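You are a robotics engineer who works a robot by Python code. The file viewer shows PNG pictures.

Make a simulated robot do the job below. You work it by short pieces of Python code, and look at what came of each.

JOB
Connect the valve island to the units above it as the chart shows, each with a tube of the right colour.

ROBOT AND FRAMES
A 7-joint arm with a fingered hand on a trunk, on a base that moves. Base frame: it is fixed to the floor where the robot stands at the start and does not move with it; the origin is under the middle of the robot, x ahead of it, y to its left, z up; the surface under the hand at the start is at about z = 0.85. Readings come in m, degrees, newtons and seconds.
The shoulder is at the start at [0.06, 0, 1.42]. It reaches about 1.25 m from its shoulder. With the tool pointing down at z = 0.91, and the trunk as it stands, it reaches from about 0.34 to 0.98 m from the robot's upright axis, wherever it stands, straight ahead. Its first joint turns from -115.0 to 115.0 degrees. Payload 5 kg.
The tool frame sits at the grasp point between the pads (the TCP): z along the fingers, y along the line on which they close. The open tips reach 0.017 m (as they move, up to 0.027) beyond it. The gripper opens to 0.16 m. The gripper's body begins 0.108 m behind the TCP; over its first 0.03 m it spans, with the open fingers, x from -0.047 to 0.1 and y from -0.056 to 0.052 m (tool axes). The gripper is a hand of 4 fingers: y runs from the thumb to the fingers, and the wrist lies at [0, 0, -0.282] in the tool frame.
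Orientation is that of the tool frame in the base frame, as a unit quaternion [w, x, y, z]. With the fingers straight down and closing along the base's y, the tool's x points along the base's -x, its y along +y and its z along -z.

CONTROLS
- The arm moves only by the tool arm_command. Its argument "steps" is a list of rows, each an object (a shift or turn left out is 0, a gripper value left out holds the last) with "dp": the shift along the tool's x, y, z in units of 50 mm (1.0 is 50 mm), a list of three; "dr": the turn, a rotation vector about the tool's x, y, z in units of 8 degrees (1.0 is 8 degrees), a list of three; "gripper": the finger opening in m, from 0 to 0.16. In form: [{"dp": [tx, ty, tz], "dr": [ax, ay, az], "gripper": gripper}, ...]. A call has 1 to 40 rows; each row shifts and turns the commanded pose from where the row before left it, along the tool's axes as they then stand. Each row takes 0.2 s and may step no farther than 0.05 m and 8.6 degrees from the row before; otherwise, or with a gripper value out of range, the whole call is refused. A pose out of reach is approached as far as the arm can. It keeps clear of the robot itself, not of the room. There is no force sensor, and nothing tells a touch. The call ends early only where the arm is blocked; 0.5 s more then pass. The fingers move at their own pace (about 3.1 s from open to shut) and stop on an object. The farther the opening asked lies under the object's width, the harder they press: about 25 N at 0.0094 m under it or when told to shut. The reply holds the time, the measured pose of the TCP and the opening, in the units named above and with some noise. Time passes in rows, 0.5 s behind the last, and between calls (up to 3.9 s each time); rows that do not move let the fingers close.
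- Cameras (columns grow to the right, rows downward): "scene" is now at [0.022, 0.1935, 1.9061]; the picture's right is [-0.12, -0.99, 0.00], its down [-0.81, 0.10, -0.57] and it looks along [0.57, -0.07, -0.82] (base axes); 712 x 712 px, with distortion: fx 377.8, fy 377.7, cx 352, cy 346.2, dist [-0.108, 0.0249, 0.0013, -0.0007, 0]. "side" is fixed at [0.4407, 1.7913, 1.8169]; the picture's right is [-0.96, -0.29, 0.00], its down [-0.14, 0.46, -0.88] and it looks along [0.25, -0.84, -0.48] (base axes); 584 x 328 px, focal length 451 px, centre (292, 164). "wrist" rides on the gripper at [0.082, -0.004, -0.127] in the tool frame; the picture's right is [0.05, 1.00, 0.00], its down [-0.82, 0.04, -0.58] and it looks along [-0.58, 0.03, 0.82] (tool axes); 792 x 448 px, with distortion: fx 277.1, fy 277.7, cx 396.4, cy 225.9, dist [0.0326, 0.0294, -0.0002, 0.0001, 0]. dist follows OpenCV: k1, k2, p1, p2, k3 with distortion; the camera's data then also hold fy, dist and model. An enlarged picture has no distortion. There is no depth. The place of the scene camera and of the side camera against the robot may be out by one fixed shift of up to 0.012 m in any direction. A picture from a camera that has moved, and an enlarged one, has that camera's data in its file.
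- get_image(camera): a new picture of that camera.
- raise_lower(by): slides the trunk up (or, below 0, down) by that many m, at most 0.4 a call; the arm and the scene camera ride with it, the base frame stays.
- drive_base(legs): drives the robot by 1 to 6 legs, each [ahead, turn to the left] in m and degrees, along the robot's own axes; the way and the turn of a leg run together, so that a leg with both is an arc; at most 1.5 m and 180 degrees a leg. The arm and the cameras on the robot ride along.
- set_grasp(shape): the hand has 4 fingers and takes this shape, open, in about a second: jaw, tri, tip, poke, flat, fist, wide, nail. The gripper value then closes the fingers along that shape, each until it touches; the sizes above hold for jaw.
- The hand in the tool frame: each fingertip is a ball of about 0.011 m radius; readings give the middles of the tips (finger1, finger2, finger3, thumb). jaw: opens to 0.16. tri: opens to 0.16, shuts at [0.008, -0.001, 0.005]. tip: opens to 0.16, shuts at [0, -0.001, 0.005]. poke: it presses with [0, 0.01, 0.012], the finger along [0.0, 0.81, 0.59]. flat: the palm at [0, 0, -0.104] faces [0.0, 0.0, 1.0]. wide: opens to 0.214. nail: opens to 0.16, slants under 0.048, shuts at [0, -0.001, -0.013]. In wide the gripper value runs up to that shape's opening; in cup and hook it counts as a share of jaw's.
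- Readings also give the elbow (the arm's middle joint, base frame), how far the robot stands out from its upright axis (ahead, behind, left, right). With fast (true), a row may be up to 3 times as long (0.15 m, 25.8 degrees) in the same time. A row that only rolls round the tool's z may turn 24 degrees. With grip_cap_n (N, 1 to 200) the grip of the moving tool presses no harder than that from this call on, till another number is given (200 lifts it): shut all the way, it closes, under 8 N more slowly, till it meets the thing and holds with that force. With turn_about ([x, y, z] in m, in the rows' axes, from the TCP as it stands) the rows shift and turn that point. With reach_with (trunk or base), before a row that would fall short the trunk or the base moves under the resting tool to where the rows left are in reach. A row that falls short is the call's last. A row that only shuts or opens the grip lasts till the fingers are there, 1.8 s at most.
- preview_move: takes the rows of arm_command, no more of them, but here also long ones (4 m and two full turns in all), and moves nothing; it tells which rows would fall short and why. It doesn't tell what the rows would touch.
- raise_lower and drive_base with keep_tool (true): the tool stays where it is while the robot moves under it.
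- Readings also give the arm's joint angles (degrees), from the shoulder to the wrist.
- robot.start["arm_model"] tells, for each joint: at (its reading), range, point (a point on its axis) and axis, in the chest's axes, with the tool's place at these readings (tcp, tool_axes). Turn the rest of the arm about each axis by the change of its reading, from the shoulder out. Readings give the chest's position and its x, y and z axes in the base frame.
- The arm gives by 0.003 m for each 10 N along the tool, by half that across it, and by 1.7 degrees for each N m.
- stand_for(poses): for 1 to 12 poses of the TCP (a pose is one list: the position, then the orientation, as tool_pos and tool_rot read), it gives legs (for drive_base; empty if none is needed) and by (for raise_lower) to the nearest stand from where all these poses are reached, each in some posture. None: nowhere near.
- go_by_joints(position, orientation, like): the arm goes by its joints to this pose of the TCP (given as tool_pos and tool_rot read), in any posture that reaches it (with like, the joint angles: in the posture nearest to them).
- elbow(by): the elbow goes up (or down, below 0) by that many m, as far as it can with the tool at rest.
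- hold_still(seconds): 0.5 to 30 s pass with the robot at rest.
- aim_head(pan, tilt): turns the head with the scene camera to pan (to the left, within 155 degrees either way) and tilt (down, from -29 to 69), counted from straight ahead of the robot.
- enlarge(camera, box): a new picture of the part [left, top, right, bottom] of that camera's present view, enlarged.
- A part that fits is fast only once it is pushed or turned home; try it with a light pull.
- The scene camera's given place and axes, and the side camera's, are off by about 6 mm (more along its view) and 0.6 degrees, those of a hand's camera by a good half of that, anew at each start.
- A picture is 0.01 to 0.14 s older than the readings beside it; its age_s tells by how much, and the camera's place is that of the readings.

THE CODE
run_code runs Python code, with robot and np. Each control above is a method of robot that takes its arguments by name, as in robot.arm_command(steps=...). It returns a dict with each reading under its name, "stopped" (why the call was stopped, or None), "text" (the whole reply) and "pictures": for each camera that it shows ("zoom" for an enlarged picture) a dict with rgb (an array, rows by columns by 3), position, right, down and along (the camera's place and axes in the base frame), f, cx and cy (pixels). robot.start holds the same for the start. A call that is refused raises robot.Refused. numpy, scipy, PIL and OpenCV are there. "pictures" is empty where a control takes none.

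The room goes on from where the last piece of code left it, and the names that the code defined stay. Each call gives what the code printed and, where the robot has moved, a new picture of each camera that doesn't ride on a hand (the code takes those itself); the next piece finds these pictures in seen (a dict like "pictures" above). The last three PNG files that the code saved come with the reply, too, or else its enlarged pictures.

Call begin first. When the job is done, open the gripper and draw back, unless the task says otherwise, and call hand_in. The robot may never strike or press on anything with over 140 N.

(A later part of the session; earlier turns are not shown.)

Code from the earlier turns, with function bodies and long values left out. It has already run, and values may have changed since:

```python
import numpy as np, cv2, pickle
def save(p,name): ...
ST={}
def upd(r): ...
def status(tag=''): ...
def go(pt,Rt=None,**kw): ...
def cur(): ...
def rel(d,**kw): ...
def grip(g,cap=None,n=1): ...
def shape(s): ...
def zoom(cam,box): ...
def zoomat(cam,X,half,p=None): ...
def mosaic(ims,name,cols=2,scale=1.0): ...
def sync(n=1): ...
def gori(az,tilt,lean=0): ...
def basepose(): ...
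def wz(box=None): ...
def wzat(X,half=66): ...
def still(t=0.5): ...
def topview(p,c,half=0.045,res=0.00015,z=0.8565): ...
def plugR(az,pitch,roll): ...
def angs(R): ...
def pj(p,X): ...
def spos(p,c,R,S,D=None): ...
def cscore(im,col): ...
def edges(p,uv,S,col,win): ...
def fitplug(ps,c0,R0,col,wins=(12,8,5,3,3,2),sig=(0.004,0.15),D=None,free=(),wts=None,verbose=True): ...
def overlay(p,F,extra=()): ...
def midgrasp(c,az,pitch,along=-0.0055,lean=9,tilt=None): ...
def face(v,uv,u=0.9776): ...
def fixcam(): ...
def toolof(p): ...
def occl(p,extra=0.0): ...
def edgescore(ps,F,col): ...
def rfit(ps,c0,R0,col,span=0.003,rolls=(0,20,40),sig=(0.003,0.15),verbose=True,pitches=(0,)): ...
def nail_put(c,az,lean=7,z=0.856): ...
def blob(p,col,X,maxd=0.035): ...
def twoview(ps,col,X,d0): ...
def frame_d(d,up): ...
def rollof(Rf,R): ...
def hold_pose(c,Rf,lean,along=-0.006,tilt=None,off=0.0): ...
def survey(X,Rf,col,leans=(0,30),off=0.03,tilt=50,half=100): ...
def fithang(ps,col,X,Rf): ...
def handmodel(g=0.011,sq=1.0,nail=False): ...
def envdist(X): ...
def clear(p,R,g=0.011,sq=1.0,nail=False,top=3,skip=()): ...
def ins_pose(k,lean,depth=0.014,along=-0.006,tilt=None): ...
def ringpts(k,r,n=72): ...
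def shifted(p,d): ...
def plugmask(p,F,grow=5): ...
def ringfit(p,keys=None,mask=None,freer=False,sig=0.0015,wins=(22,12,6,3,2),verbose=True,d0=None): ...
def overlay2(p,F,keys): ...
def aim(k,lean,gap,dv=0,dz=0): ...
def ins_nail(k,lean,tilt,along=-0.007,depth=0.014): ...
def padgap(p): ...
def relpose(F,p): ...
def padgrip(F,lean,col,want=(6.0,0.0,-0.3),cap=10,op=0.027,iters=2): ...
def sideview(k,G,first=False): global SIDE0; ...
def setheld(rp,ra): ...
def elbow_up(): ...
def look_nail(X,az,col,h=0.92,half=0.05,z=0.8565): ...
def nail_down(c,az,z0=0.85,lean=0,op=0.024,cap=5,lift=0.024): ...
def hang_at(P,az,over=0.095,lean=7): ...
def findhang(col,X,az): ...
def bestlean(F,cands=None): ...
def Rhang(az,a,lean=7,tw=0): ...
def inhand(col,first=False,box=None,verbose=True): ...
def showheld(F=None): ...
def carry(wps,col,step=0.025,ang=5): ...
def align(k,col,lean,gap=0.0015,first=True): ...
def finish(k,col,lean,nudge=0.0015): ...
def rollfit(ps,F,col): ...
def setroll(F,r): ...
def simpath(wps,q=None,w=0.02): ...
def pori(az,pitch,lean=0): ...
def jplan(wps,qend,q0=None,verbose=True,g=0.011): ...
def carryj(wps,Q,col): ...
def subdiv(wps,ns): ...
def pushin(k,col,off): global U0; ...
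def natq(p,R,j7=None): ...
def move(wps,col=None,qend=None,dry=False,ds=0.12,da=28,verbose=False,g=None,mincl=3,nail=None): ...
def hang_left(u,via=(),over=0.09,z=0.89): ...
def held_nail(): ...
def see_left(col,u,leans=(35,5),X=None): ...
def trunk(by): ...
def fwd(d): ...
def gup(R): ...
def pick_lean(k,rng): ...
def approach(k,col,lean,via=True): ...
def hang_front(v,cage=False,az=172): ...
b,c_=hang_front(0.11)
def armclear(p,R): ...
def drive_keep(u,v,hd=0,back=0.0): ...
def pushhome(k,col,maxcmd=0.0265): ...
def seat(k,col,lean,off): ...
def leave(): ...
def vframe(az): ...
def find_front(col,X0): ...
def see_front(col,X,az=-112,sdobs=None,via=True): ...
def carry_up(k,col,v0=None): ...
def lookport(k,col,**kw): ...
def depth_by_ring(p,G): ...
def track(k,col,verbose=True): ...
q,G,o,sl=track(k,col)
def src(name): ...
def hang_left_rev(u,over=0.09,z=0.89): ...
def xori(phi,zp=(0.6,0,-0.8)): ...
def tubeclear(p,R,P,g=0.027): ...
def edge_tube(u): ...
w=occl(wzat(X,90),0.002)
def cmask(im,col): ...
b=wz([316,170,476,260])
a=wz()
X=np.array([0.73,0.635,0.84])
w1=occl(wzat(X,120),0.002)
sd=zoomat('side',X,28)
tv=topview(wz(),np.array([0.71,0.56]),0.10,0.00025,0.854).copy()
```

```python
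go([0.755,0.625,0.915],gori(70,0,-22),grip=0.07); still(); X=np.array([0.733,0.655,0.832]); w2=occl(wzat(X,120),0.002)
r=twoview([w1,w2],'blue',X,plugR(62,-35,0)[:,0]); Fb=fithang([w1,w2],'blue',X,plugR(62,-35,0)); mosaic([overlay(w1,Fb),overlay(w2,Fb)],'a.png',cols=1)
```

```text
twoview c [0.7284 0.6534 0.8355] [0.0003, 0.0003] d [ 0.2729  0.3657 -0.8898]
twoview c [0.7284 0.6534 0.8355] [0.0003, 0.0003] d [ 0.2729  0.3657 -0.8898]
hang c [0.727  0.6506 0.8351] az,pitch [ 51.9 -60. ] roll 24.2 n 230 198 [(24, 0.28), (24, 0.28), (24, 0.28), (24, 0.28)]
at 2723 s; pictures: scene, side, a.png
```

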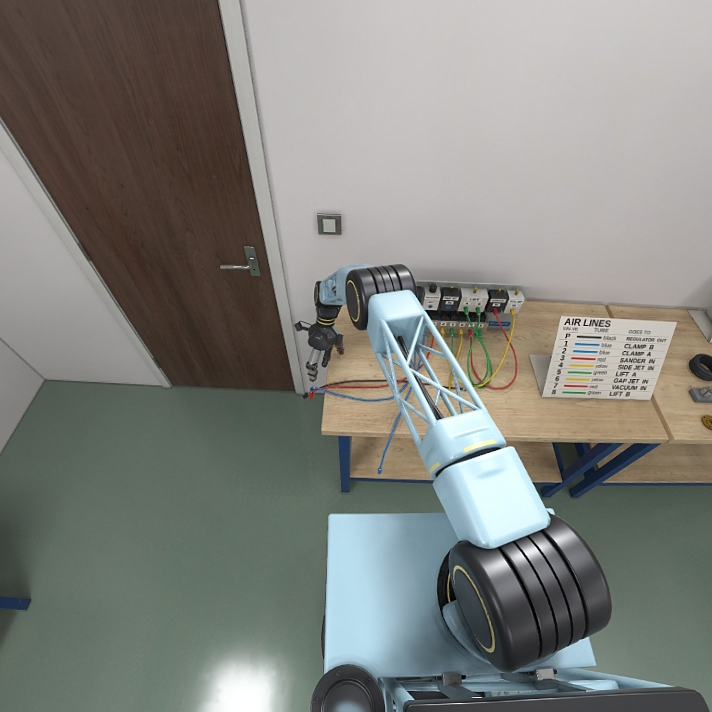

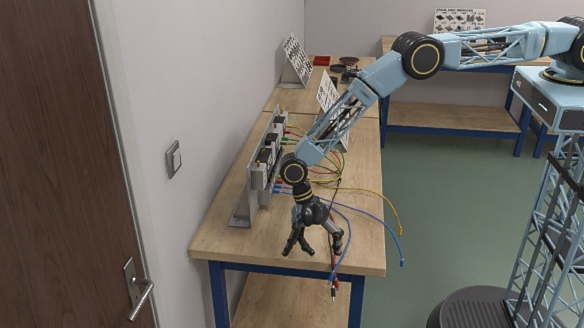

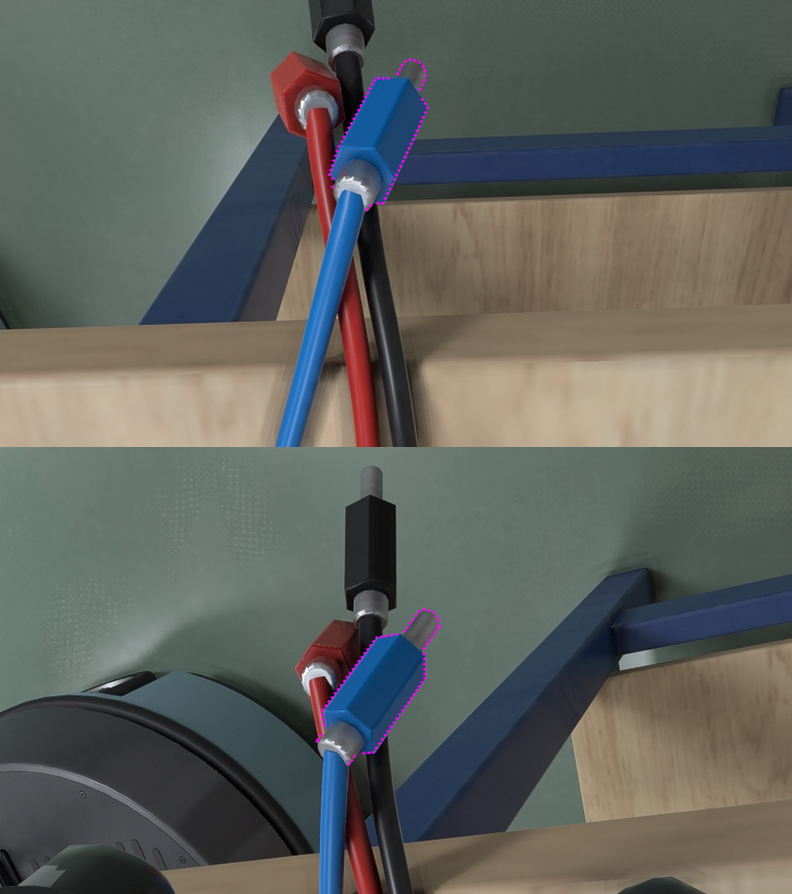

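```python
go([0.745,0.66,0.92],gori(58,-15,0),grip=0.05); trunk(-0.05)
R=gori(55,-32,0); d=Fb['R'][:,0]; p=Fb['c']-d*0.004+R[:,2]*0.005+R[:,1]*0.001; print(clear(p,R,0.024,0,True),natq(p,R).round(0))
go(p-R[:,2]*0.035,R,grip=0.022,step=0.015); go(p-R[:,2]*0.012,R,step=0.008); still(); a=wz([316,170,476,260]); go(p,R,step=0.004,soft=True); still(); b=wz([316,170,476,260])
grip(0.0,cap=5,n=2); still(); c_=wz([316,170,476,260]); print(ST['r']['opening'])
rel([0,0,0.035],step=0.008,soft=True); still(); print(ST['r']['opening'],held_nail()); mosaic([a,b,c_,wz()],'a.png',scale=0.7)
```

```text
[(-13.9, 'top', 'f1'), (35.2, 'apron', 'f1'), (109.1, 'leg', 'th')] [-30. 106.  -2.  15.  -9.  89.  70.]
pose err [0.0018 0.0033 0.0023] 2.6 [-33.9, 100.9, -15.4, 23.4, 3.3, 84.2, 68.7]
Traceback (most recent call last):
  File "code248", line 3, in <module>
    go(p-R[:,2]*0.035,R,grip=0.022,step=0.015); go(p-R[:,2]*0.012,R,step=0.008); still(); a=wz([316,170,476,260]); go(p,R,step=0.004,soft=True); still(); b=wz([316,170,476,260])
                                                ~~^^^^^^^^^^^^^^^^^^^^^^^^^^^^^
Short
at 2729 s; pictures: scene, side
```

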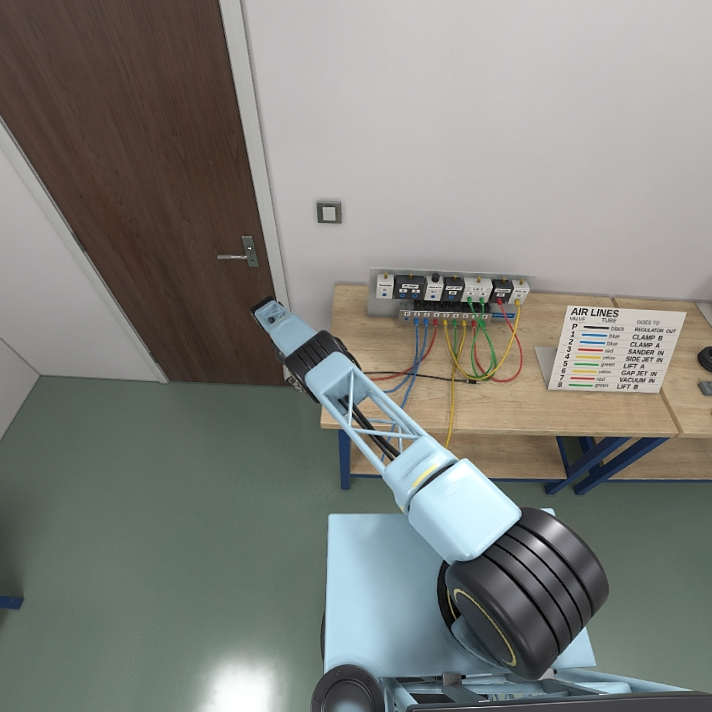

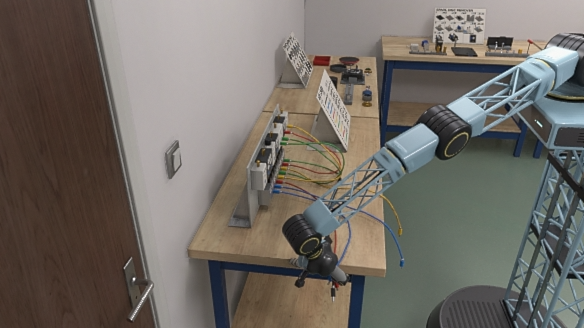

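```python
sync(); go(p-R[:,2]*0.04,R,step=0.01); still()
for az_ in (55,65,75):
    for ln in (10,18,25):
        R_=gori(az_,-25,ln); p_=Fb['c']-d*0.004+R_[:,2]*0.005+R_[:,1]*0.001; print(az_,ln,clear(p_,R_,0.024,0,True,top=2),clear(p_,R_,0.005,1,True,top=1),natq(p_,R_).round(0))
w=occl(wzat(Fb['c'],110),0.002); G=fitplug([w],Fb['c'],Fb['R'],'blue',wins=(14,10,7,5,4,3),sig=(0.002,0.1)); mosaic([overlay(w,G)],'a.png',cols=1)
```

```text
pose err [-0.006  -0.0069 -0.0138] 0.95
clock: 2730.7
tool_pos: [0.6275, 0.7565, 0.8545]
tool_rot: [0.144, 0.814, 0.512, -0.232]
opening: 0.0219
shape: nail
fingertips: [[0.029, 0.1235, -0.0136], [0.0002, 0.0217, -0.0113], [-0.0295, 0.1247, -0.0151], [0.0005, -0.024, -0.0142]]
joint angles: [-32.3, 104.2, -13.9, 15.3, 2.8, 90.3, 68.2]
elbow: [0.3689, 0.6127, 1.28]
out of reach, approached as far as the arm can: row 2 (row 2: the arm is stretched; short by 0.006 m and 1.0 degrees)
joints allow a turn about the tool's z of: [100.0, -240.0]
trunk travel left (down, up): [-0.798, 0.192]
robot x, y, heading: [-0.0359, 0.28, 11.0]
stands out: [0.898, 0.31, 0.521, 0.35]
chest position: [-0.0387, 0.2851, 1.4419]
chest axes: [[0.9816, 0.1907, 0.0001], [-0.1907, 0.9816, -0.0004], [-0.0002, 0.0003, 1.0]]
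head pan, tilt: [0.1, 51.9]
Traceback (most recent call last):
  File "code249", line 1, in <module>
    sync(); go(p-R[:,2]*0.04,R,step=0.01); still()
            ~~^^^^^^^^^^^^^^^^^^^^^^^^^^^
Short
at 2731 s; pictures: scene, side
```

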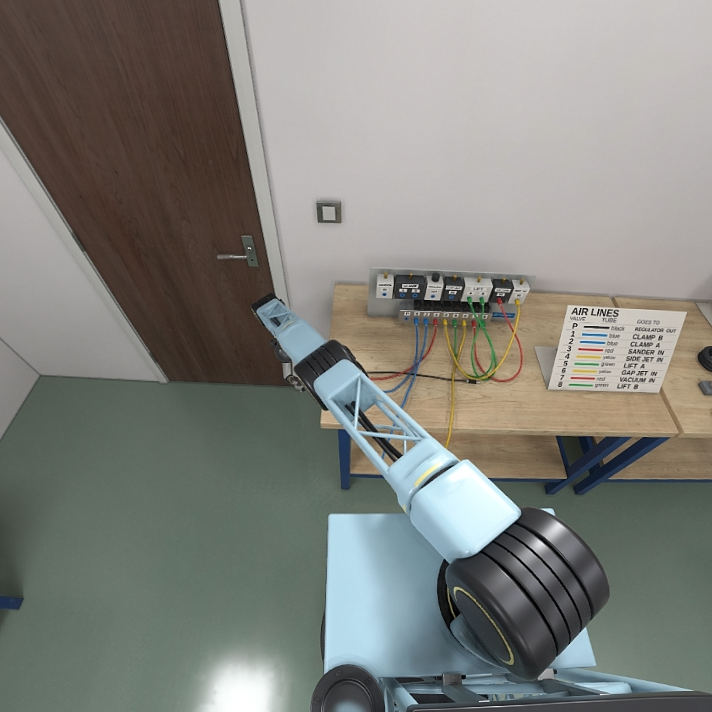

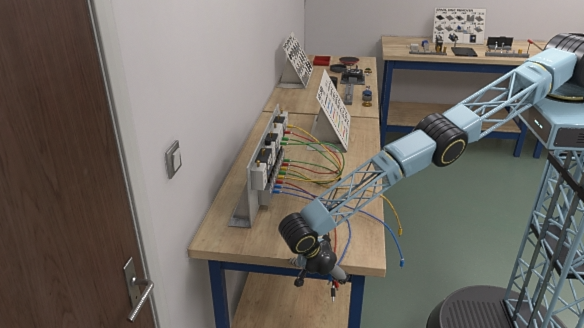

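```python
sync(); go(cur()[0]+[-0.003,-0.002,0.05],gori(58,-20,5),step=0.01); still()
upd(robot.drive_base(legs=[[0.08,0]],keep_tool=True)); sync(); print(basepose()); status()
for az_ in (55,65,75):
    for ln in (10,18,25):
        R_=gori(az_,-25,ln); p_=Fb['c']-d*0.004+R_[:,2]*0.005+R_[:,1]*0.001; print(az_,ln,clear(p_,R_,0.024,0,True,top=2),clear(p_,R_,0.005,1,True,top=1),natq(p_,R_).round(0))
w=occl(wzat(Fb['c'],110),0.002); G=fitplug([w],Fb['c'],Fb['R'],'blue',wins=(14,10,7,5,4,3),sig=(0.002,0.1)); mosaic([overlay(w,G)],'a.png',cols=1)
```

```text
(array([0.0807, 0.2916, 1.4422]), np.float64(2.6458777808517224))
 T [0.725  0.6518 0.9019] z [-0.12  -0.336 -0.934] x [ 0.532  0.773 -0.346] open 0.0219 q [-42.2, 75.0, -13.8, 75.0, 3.5, 48.5, 69.9] t 2736.8
55 10 [(-4.9, 'top', 'f1'), (52.0, 'apron', 'f1')] [(-3.9, 'top', 'f1')] [-38.  84.  -5.  65. -13.  54.  86.]
55 18 [(12.3, 'top', 'f1'), (66.7, 'apron', 'f1')] [(-3.7, 'top', 'f1')] [-41.  84.  -7.  66. -18.  53.  95.]
55 25 [(21.4, 'top', 'f2m'), (80.5, 'apron', 'f1')] [(2.0, 'top', 'f1')] [-44.  85.  -9.  67. -23.  53. 103.]
65 10 [(10.1, 'top', 'f1'), (62.1, 'apron', 'f3')] [(-2.1, 'top', 'f3')] [-40.  83.  -6.  68. -16.  50.  81.]
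65 18 [(21.1, 'top', 'f1'), (78.7, 'apron', 'f3')] [(10.7, 'top', 'f3')] [-44.  83.  -9.  71. -22.  47.  91.]
65 25 [(26.8, 'top', 'f2m'), (83.9, 'apron', 'f2')] [(15.9, 'top', 'f1')] [-48.  83. -12.  72. -24.  46.  98.]
75 10 [(20.1, 'top', 'f3'), (68.5, 'apron', 'f3')] [(-2.1, 'top', 'f3')] [-42.  81.  -8.  72. -19.  45.  75.]
75 18 [(29.9, 'top', 'f2m'), (84.1, 'apron', 'f3')] [(10.7, 'top', 'f3')] [-46.  81. -11.  75. -25.  41.  86.]
75 25 [(32.2, 'top', 'f2'), (86.7, 'apron', 'f2')] [(21.5, 'top', 'f3')] [-51.  82. -15.  77. -28.  39.  95.]
fit c [0.7262 0.6509 0.8356] az,pitch,roll [ 52.  -60.6  17.2] n 178 inl 0.87 rms 0.43
at 2737 s; pictures: scene, side, a.png
```

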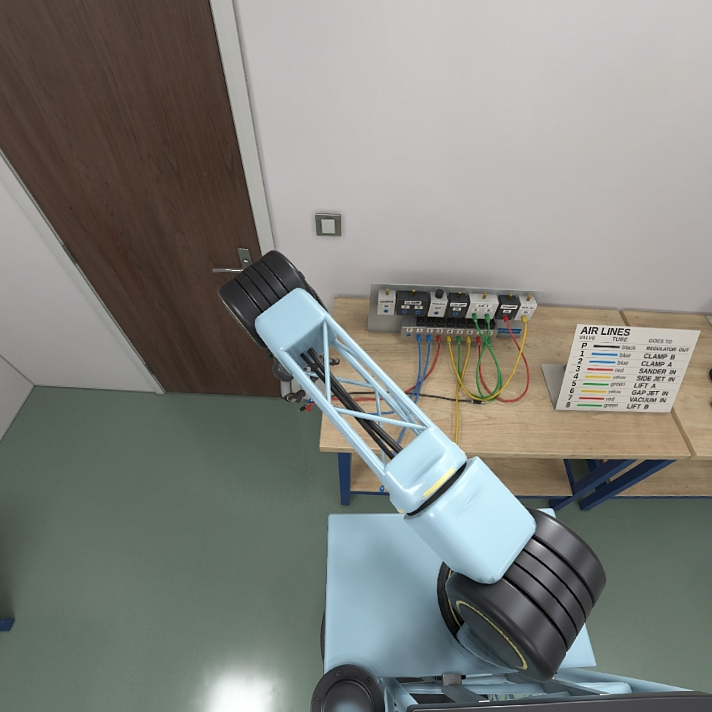

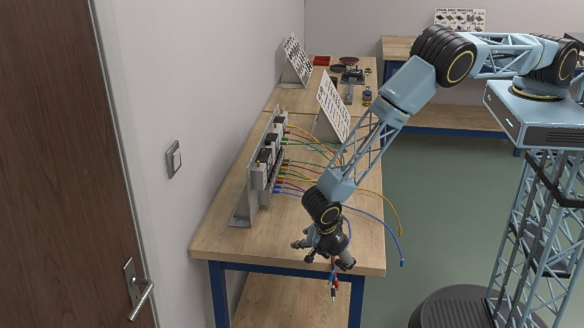

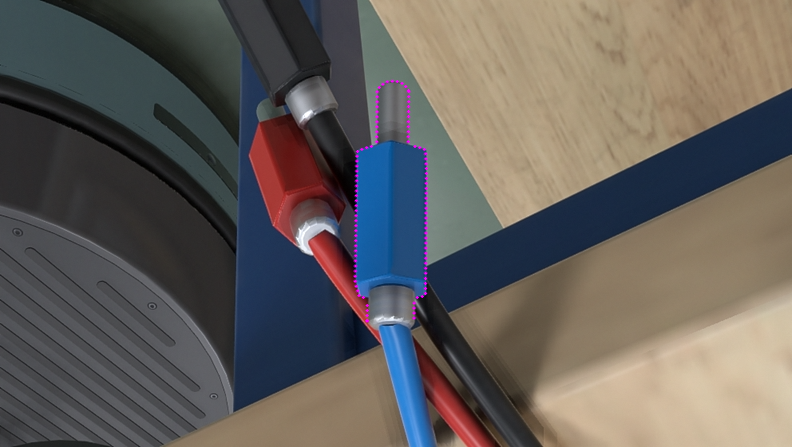

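```python
R=gori(74,-28,15); c0=(Fb['c']+G['c'])/2; p=c0-d*0.006+R[:,2]*0.004+R[:,1]*0.002; print(clear(p,R,0.024,0,True),clear(p,R,0.005,1,True,top=1))
go(p-R[:,2]*0.035,R,grip=0.021,step=0.015); go(p-R[:,2]*0.012,R,step=0.008); still(); a=wz([316,170,476,260]); go(p,R,step=0.004,soft=True); still(); b=wz([316,170,476,260])
grip(0.0,cap=5,n=2); still(); c_=wz([316,170,476,260]); print(ST['r']['opening'])
rel([0,0,0.035],step=0.008,soft=True); still(); print(ST['r']['opening'],held_nail()); mosaic([a,b,c_,wz()],'a.png',scale=0.7)
```

```text
[(29.1, 'top', 'f2m'), (81.7, 'apron', 'f3'), (98.8, 'leg', 'thm')] [(10.6, 'top', 'f3')]
0.0046
0.0046 True
at 2745 s; pictures: scene, side, a.png
```

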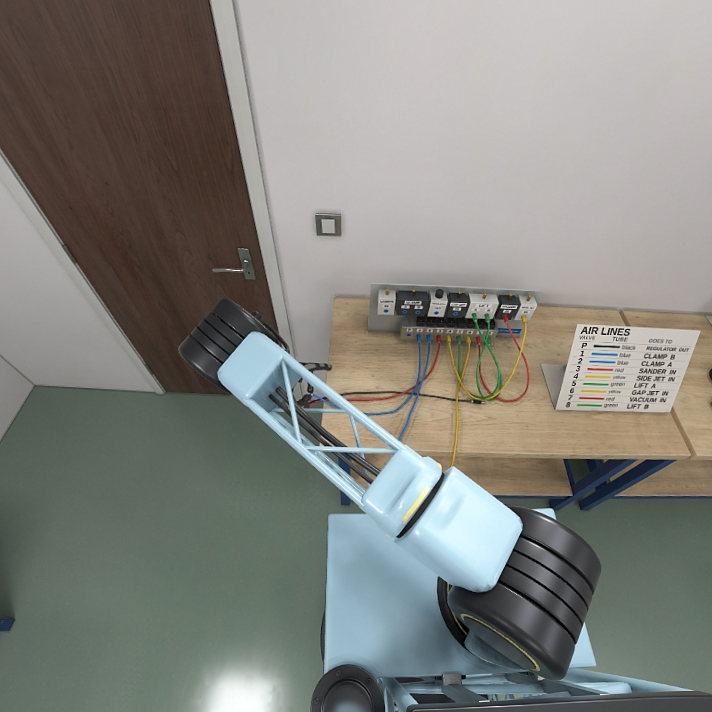

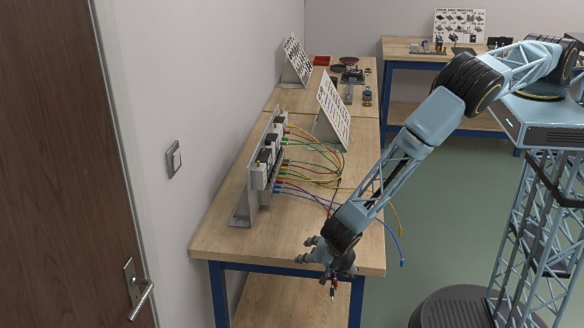

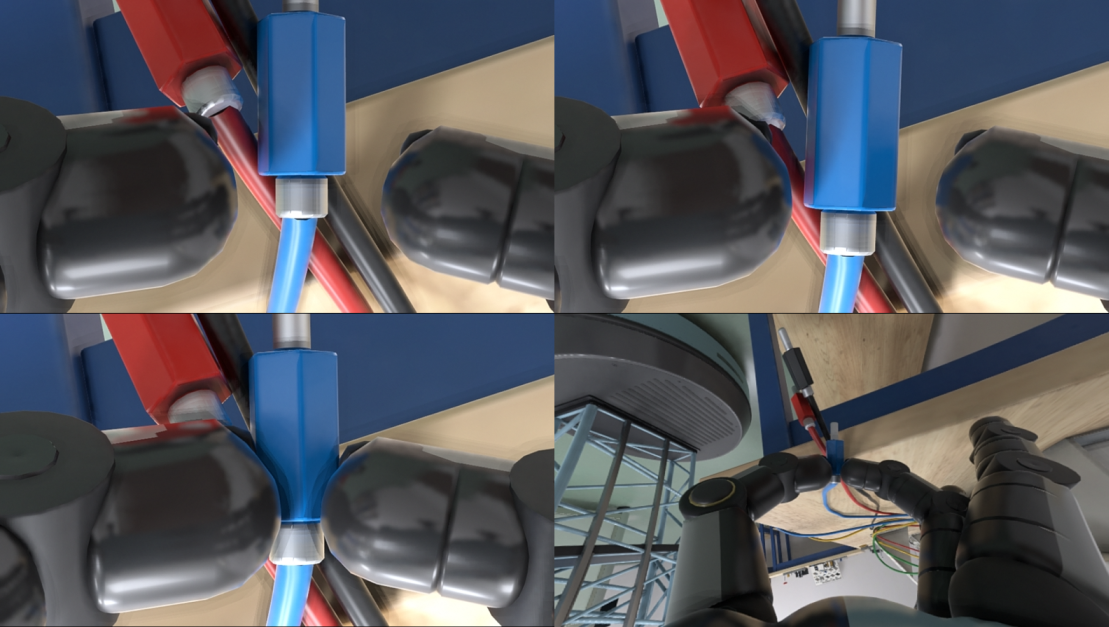

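```python
move([([0.68,0.65,0.92],gori(95,-15,10)),([0.57,0.61,0.93],gori(125,-5,5)),([0.475,0.53,0.90],gori(152,0,0))],ds=0.07); print(ST['r']['opening'])
R=gori(152,0,0); print(clear([0.485,0.52,0.80],R,0.005,1,True),clear([0.485,0.52,0.80],R,0.04,0,True)); a=wz(); mosaic([a],'a.png',cols=1)
```

```text
move: 6 legs, end q [-34.  62.  -1. 130.  -4. -12. -23.] least clearance (36.0, 'top', 'f3') dev 0.007
0.0045
[(-5.3, 'top', 'f3'), (41.0, 'apron', 'f3'), (41.0, 'leg', 'f3')] [(-13.1, 'top', 'f3p'), (50.6, 'apron', 'f3'), (50.6, 'leg', 'f3')]
at 2753 s; pictures: scene, side, a.png
```

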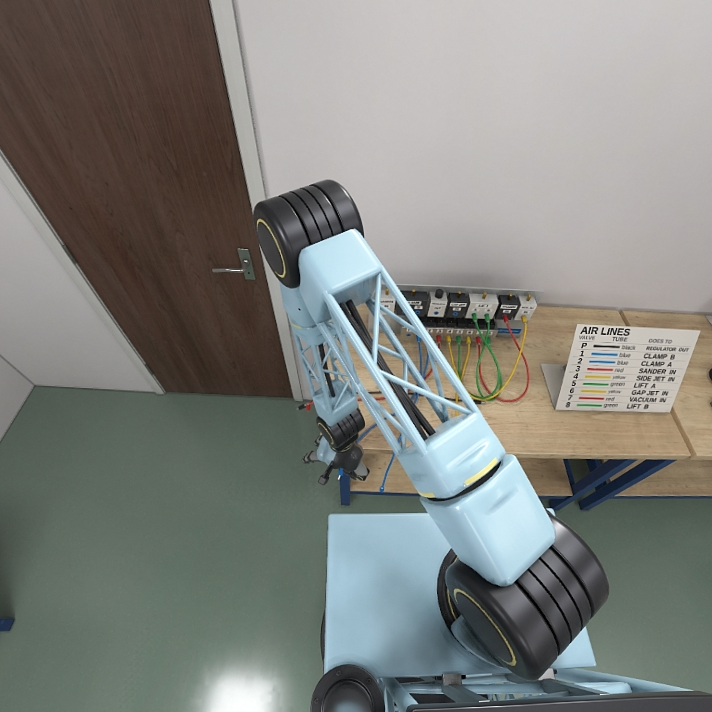

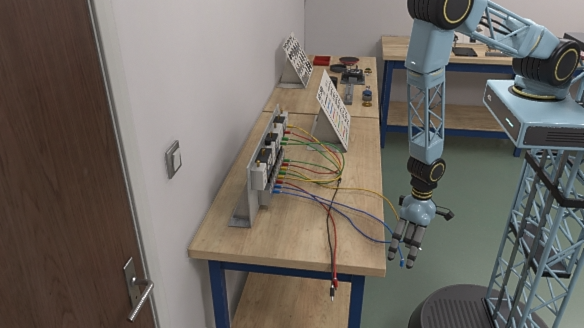

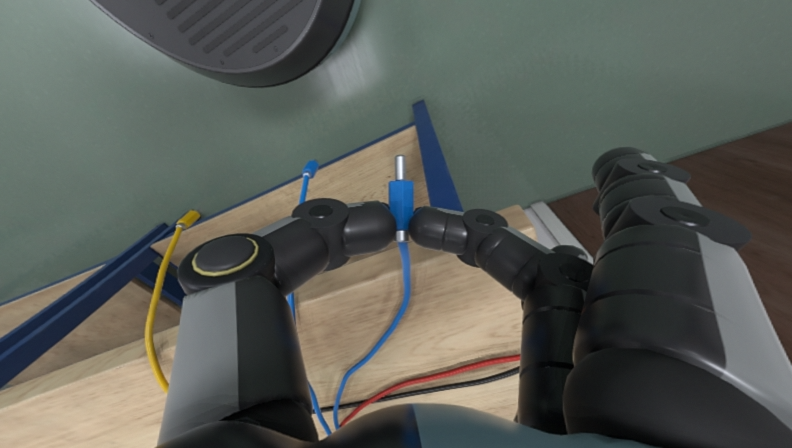

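```python
R=gori(168,0,0); print(clear([0.45,0.52,0.80],R,0.04,0,True))
move([([0.44,0.53,0.87],R),([0.45,0.52,0.80],R)],ds=0.05); grip(0.012); grip(0.04); rel([-0.005,0,0.13],step=0.015); still(1.5); a=wz(); mosaic([a],'a.png',cols=1); save(zoom('side',[280,170,450,320]),'c.png')
```

```text
[(46.5, 'top', 'f3p'), (106.4, 'apron', 'f3p'), (106.4, 'leg', 'f3p')]
move: 3 legs, end q [-34.  75.  -1. 124.  -2. -19. -39.] least clearance (35.8, 'top', 'f3') dev 0.001
at 2763 s; pictures: scene, side, a.png, c.png
```

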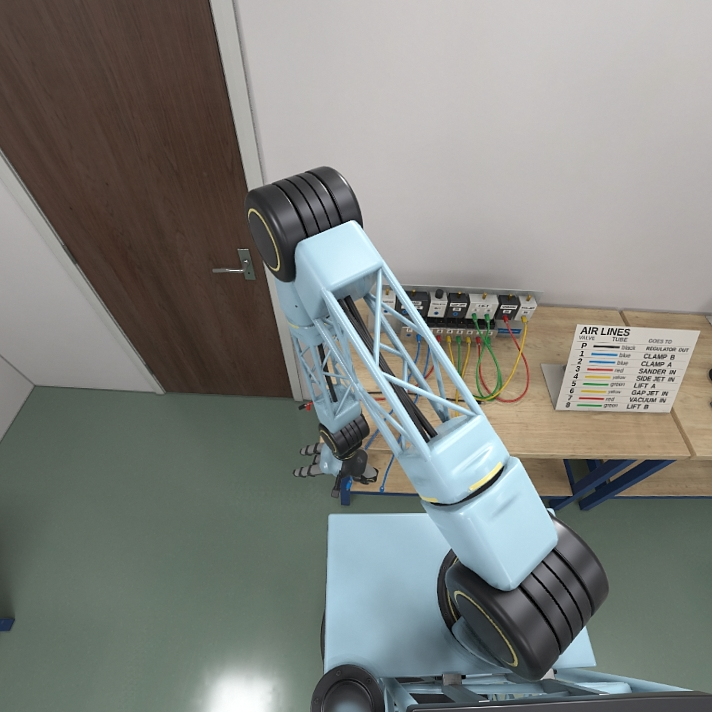

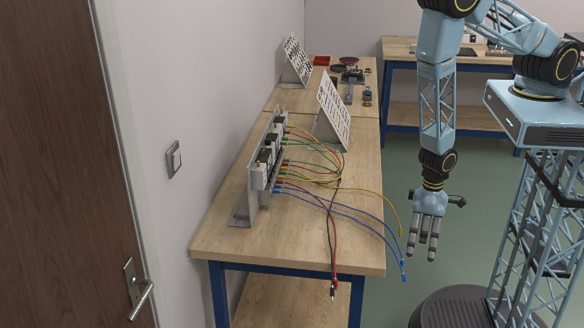

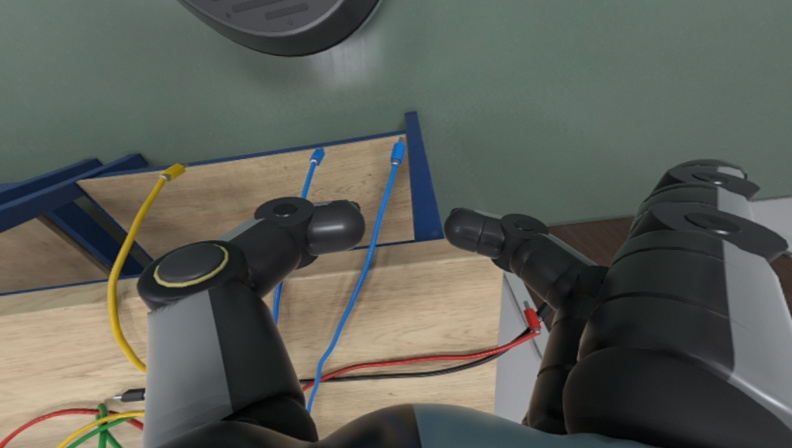

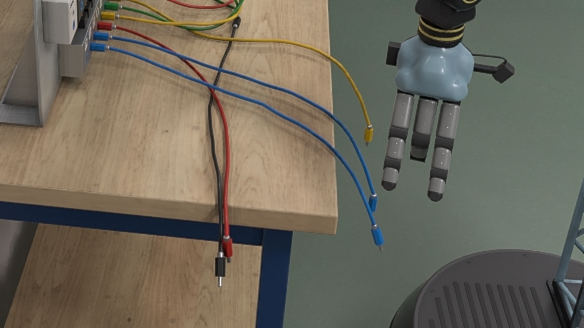

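```python
move([([0.56,0.62,1.0],gori(120,0,0))],g=0.04); shape('tip'); grip(0.075,n=2)
X=np.array([0.722,0.683,0.80]); Rf=plugR(90,-42,0); p,R=hold_pose(X,Rf,20,off=0.07,tilt=50); move([(p+[0,0,0.04],R)],g=0.075); go(p,R,grip=0.075,step=0.02); still(); w=occl(wzat(X,140),0.002)
m=cmask(cv2.GaussianBlur(w['rgb'],(0,0),1.0),'black'); mosaic([w,np.dstack([m*255]*3).astype(np.uint8)],'a.png',cols=1); print(blob(w,'black',X,0.04))
```

```text
move: 2 legs, end q [-36.  50.  -0. 120.   2.  10.   6.] least clearance (99,) dev 0.004
move: 2 legs, end q [-35.  66.  -0. 100.   2.  -2.  21.] least clearance (81.5, 'top', 'thn') dev 0.002
(array([389.9854, 229.634 ]), array([0.014 , 0.9999]))
at 2774 s; pictures: scene, side, a.png
```

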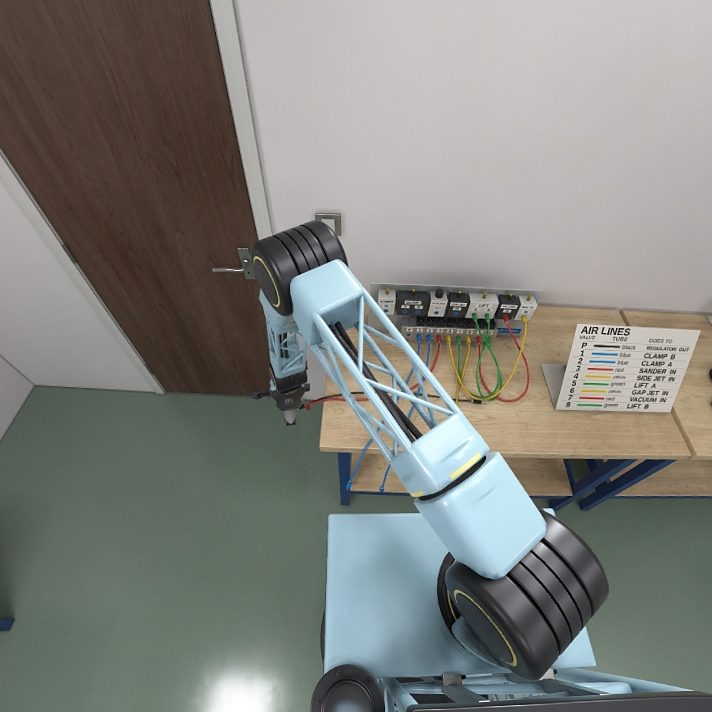

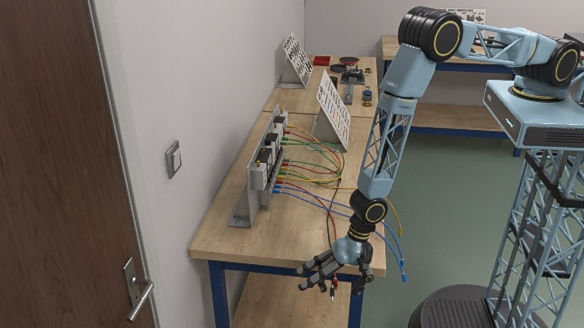

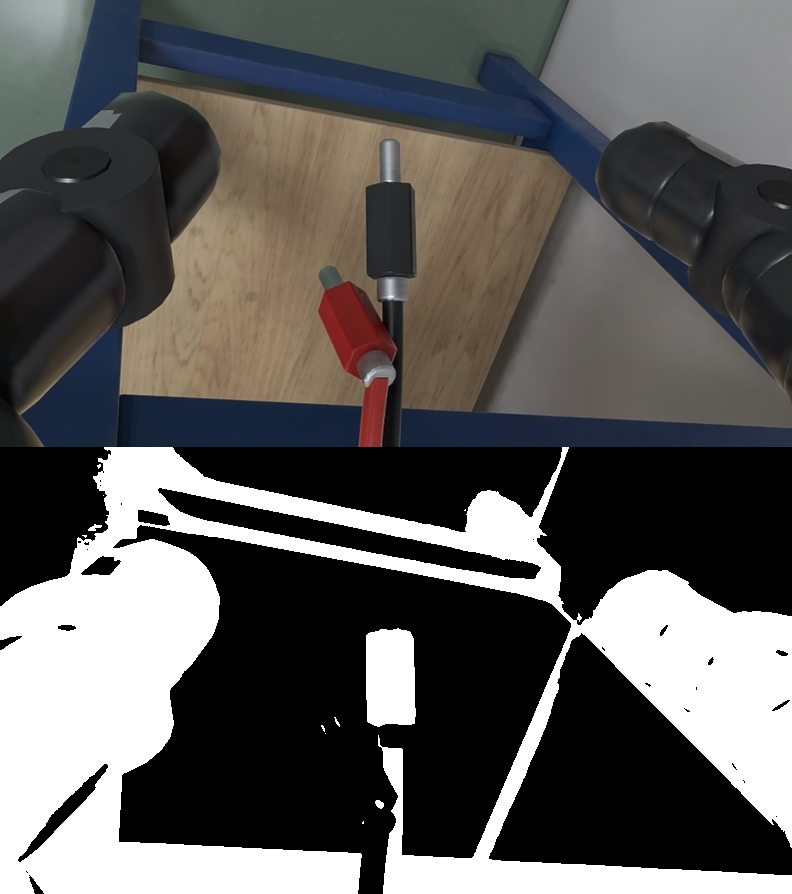

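```python
ps=survey(X,Rf,'black',leans=(20,-8),off=0.045); F=fithang(ps,'black',X,Rf); mosaic([overlay(p,F) for p in ps],'a.png',cols=1)
Fr=fithang(ps,'red',np.array([0.712,0.66,0.822]),plugR(110,-60,0)); print(Fr and Fr['c'])
```

```text
twoview c [0.7198 0.6818 0.8028] [0.0007, 0.0007] d [-0.1927  0.905  -0.3793]
hang c [0.7204 0.6807 0.8024] az,pitch [ 94.9 -41.7] roll -2.8 n 368 318 [(-3, 0.3), (-3, 0.3), (-3, 0.3), (-3, 0.3)]
twoview c [0.7116 0.6584 0.8157] [0.001, 0.001] d [-0.2239  0.0466 -0.9735]
hang c [0.7126 0.6577 0.8193] az,pitch [166.6 -82.4] roll -5.6 n 213 171 [(-6, 0.3), (-6, 0.3), (-10, 0.3), (-10, 0.3)]
[0.7126 0.6577 0.8193]
at 2777 s; pictures: scene, side, a.png
```

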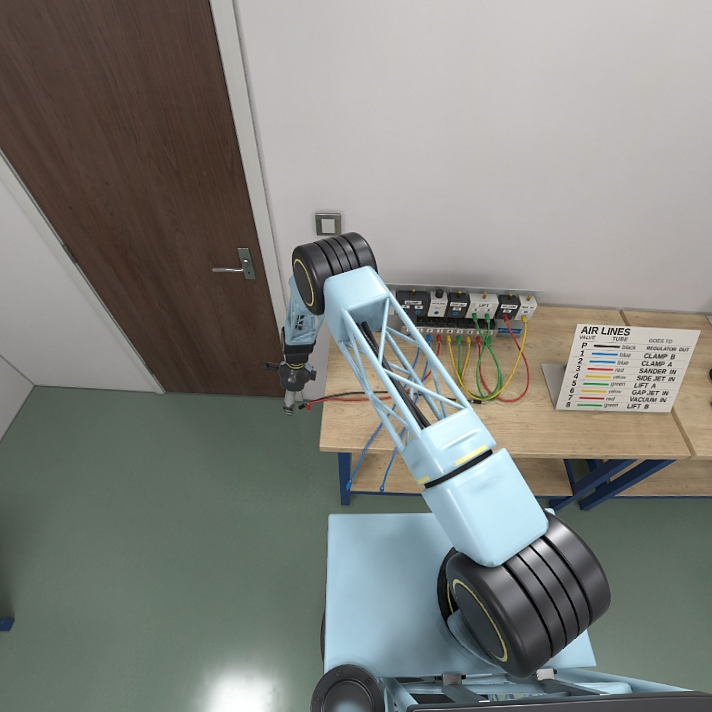

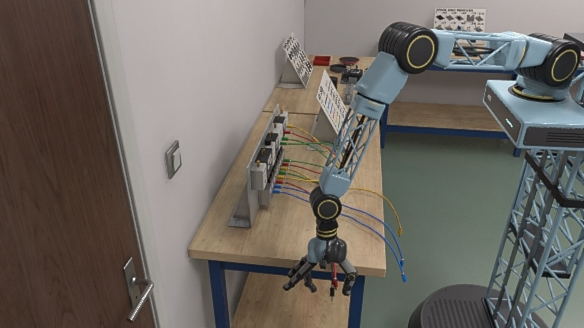

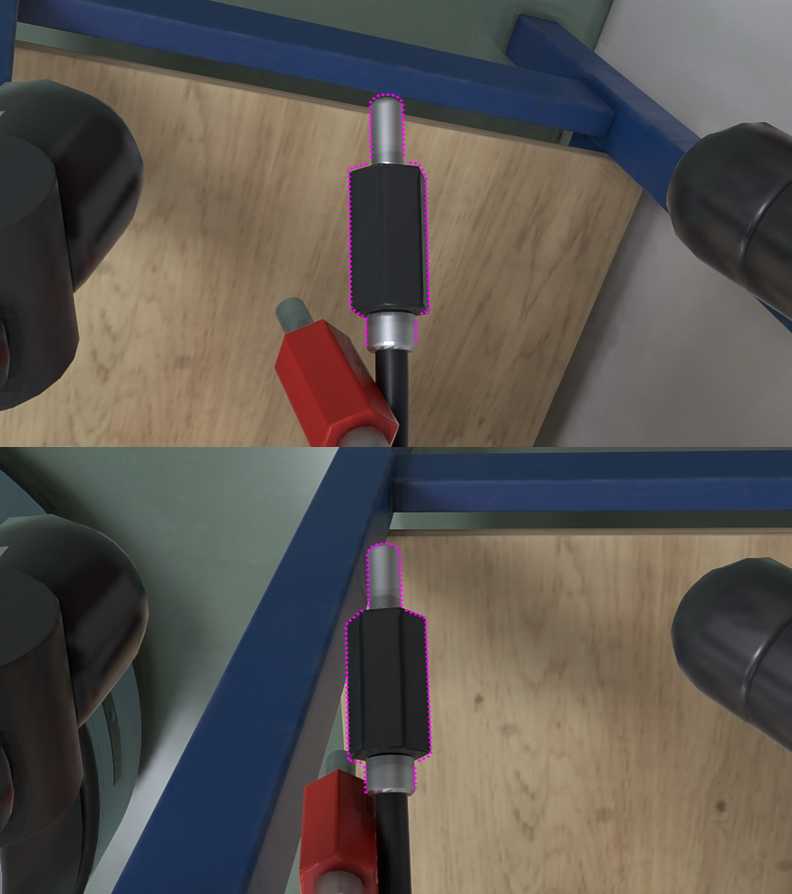

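```python
r,pk=rollfit(ps,F,'black')
if pk>3: setroll(F,r)
Pr=Fr['c']+np.outer(np.linspace(-0.018,0.022,12),Fr['R'][:,0])
for l_ in (-(F['roll']+30),-(F['roll']+30)+60):
    p,R=hold_pose(F['c'],F['Rf'],l_); print(l_,clear(p,R,0.027,0,top=2),clear(p,R,0.011,1,top=1),tubeclear(p,R,Pr),tubeclear(p,R,Pr,0.011))
```

```text
roll by inner edges -8.0 (outline -3) peak/median 10.2
-22.0 [(-3.6, 'top', 'f3p'), (41.3, 'apron', 'f3p')] [(1.5, 'top', 'f3p')] (np.float64(7.3), 'th') (np.float64(2.6), 'th')
38.0 [(7.6, 'top', 'thp'), (54.7, 'apron', 'thp')] [(10.0, 'top', 'thp')] (np.float64(-8.9), 'th') (np.float64(-9.5), 'th')
at 2777 s; pictures: none, as the robot has not moved
```

```python
rel([0,0.01,0.04],step=0.02); shape('nail'); grip(0.03,n=2)
R=gori(95,-30,3); d=F['R'][:,0]; p=F['c']+d*0.001+R[:,2]*0.0062+R[:,1]*0.001; print(clear(p,R,0.024,0,True),clear(p,R,0.005,1,True,top=1),natq(p,R).round(0))
move([(p-R[:,2]*0.045,R)],g=0.03); go(p-R[:,2]*0.012,R,grip=0.024,step=0.01); go(p,R,step=0.004,soft=True); still(); b=wz([316,170,476,260])
grip(0.0,cap=5,n=2); still(); c_=wz([316,170,476,260]); print(ST['r']['opening']); assert held_nail()
move([([0.75,0.69,0.82],gori(92,-25,3)),([0.81,0.695,0.835],gori(85,-15,5)),([0.825,0.688,0.81],gori(85,-15,5))],ds=0.04); still(0.5); print(ST['r']['opening']); mosaic([b,c_,wz()],'a.png',scale=0.7)
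```

```text
[(55.0, 'top', 'f3'), (101.0, 'apron', 'f3'), (108.7, 'leg', 'thm')] [(43.0, 'top', 'f3')] [-45.  88.  -8.  63. -21.  49.  59.]
move: 2 legs, end q [-47.  84.  -9.  65. -19.  51.  58.] least clearance (64.3, 'top', 'f3') dev 0.007
0.0035
move: 4 legs, end q [-35.  89.  -5.  54. -14.  45.  53.] least clearance (34.1, 'top', 'f3') dev 0.002
0.0033
at 2795 s; pictures: scene, side, a.png
```

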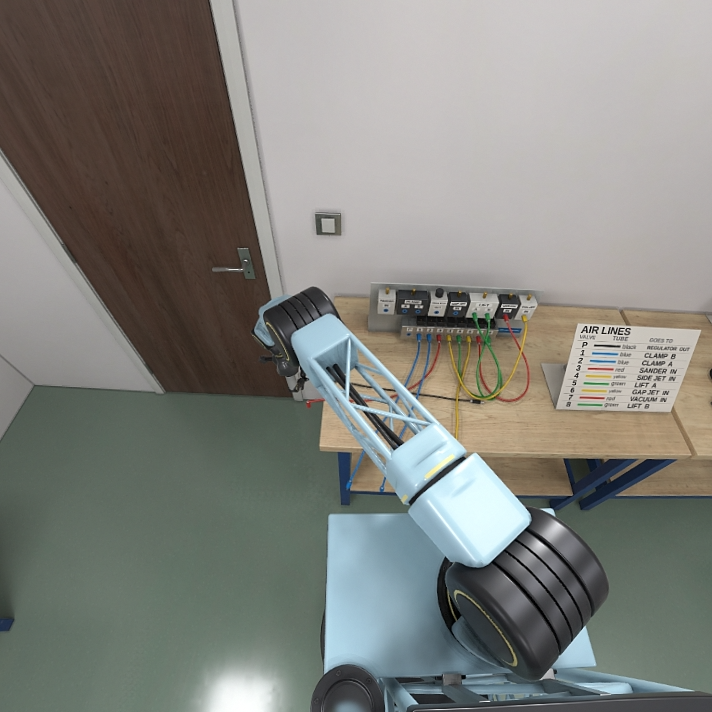

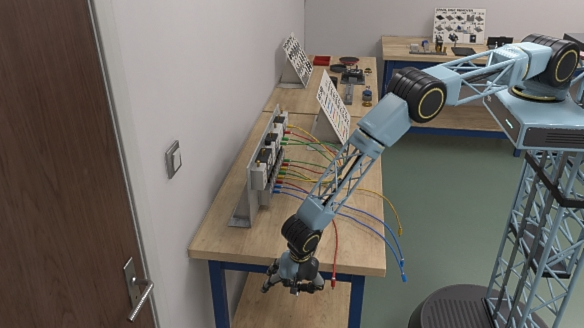

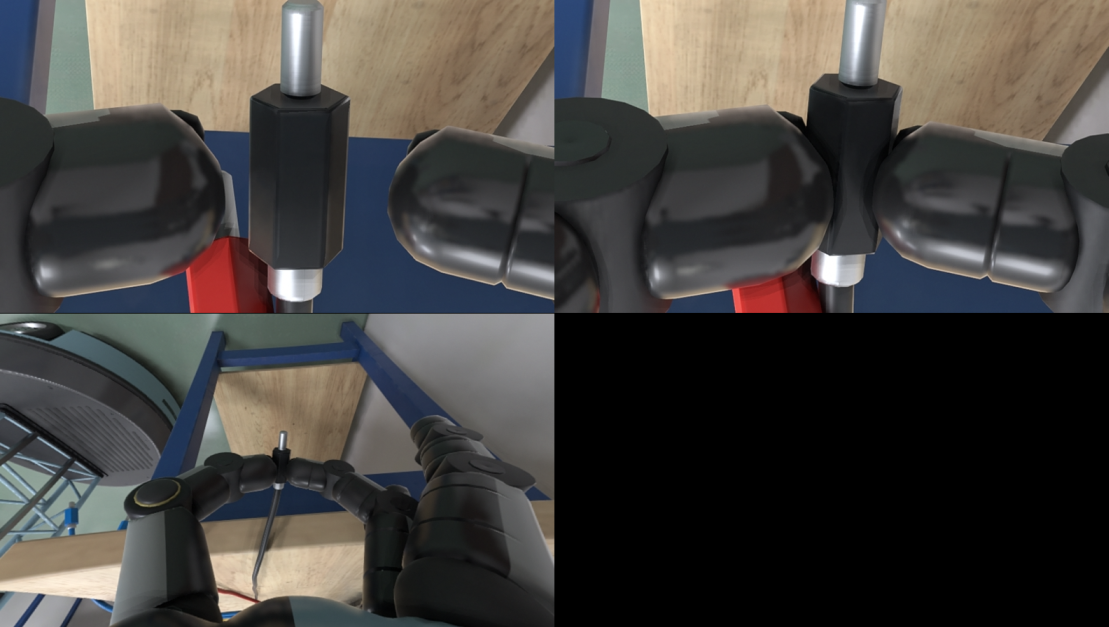

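```python
grip(0.012); grip(0.036); rel([0,0.015,0.09],step=0.012,soft=True); still(1.0); shape('tip'); grip(0.075,n=2)
F,ps=see_left('black',0.818,leans=(25,-3)); l,cl=bestlean(F); print(F['c'],F['roll'],angs(F['R']))
```

```text
move: 2 legs, end q [-29.  70.   1.  88.  -2.   7.  22.] least clearance (92.5, 'top', 'f3') dev 0.005
first guess [0.8091 0.6793 0.7915]
twoview c [0.8076 0.6812 0.7968] [0.0, 0.0] d [ 0.0831  0.7753 -0.6261]
hang c [0.8076 0.6804 0.7973] az,pitch [ 83.5 -39.8] roll 1.1 n 396 300 [(1, 0.28), (6, 0.25), (6, 0.25), (1, 0.28)]
roll by inner edges -8.0 (outline 1) peak/median 8.9
lean (38.0, 0, (12.9, 'top', 'thp'))
[0.8076 0.6804 0.7973] -8.0 [ 83.5276 -39.7718 -10.993 ]
at 2812 s; pictures: scene, side, a.png
```

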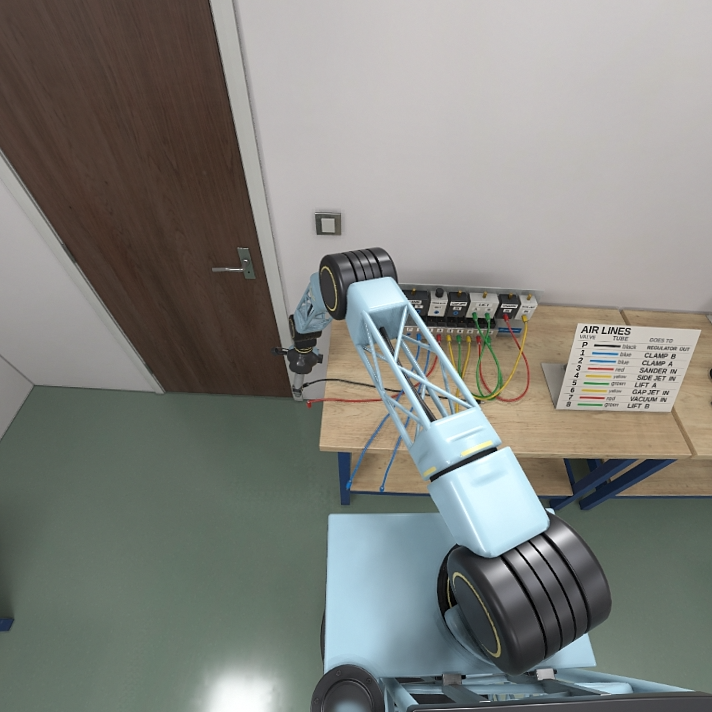

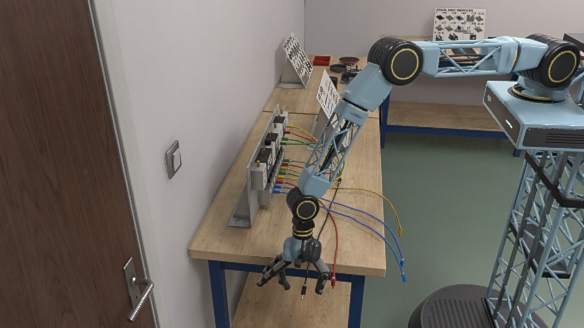

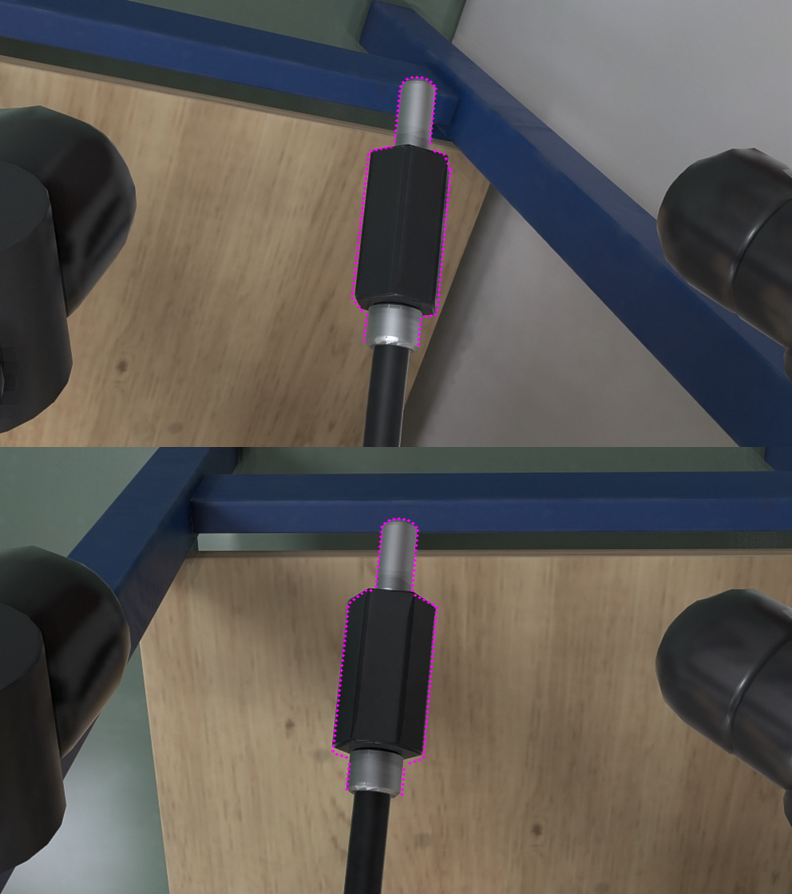

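```python
setroll(F,0.0); l=30.0
p,R=hold_pose(F['c'],F['Rf'],l); print(clear(p,R,0.027,0,top=2),tubeclear(p,R,Pr))
ims=padgrip(F,l,'black',cap=18); mosaic(ims,'a.png',cols=1); status()
```

```text
[(20.9, 'top', 'thp'), (68.9, 'apron', 'thp')] (np.float64(-0.7), 'thp')
open pinch: plug at [ 8.4 -0.6 -0.6] [  0.2  -0.8 -29.9] two-view [ 7.5 -0.2 -0.1] score 0.31
open pinch: plug at [ 6.   0.4 -0.2] [  0.1  -0.9 -29.6] two-view [5.  1.9 0.2] score 0.3
held (along,left,up) [5.3 1.1 0.2] yaw,pitch,roll [  2.1  -0.9 -29.6] open 0.0087 sc 0.27 162/181
 T [0.8066 0.6748 0.8041] z [ 0.346  0.286 -0.893] x [-0.345  0.924  0.162] open 0.0087 q [-21.4, 78.8, 5.2, 88.5, -8.2, -13.1, 14.0] t 2821.4
at 2821 s; pictures: scene, side, a.png
```

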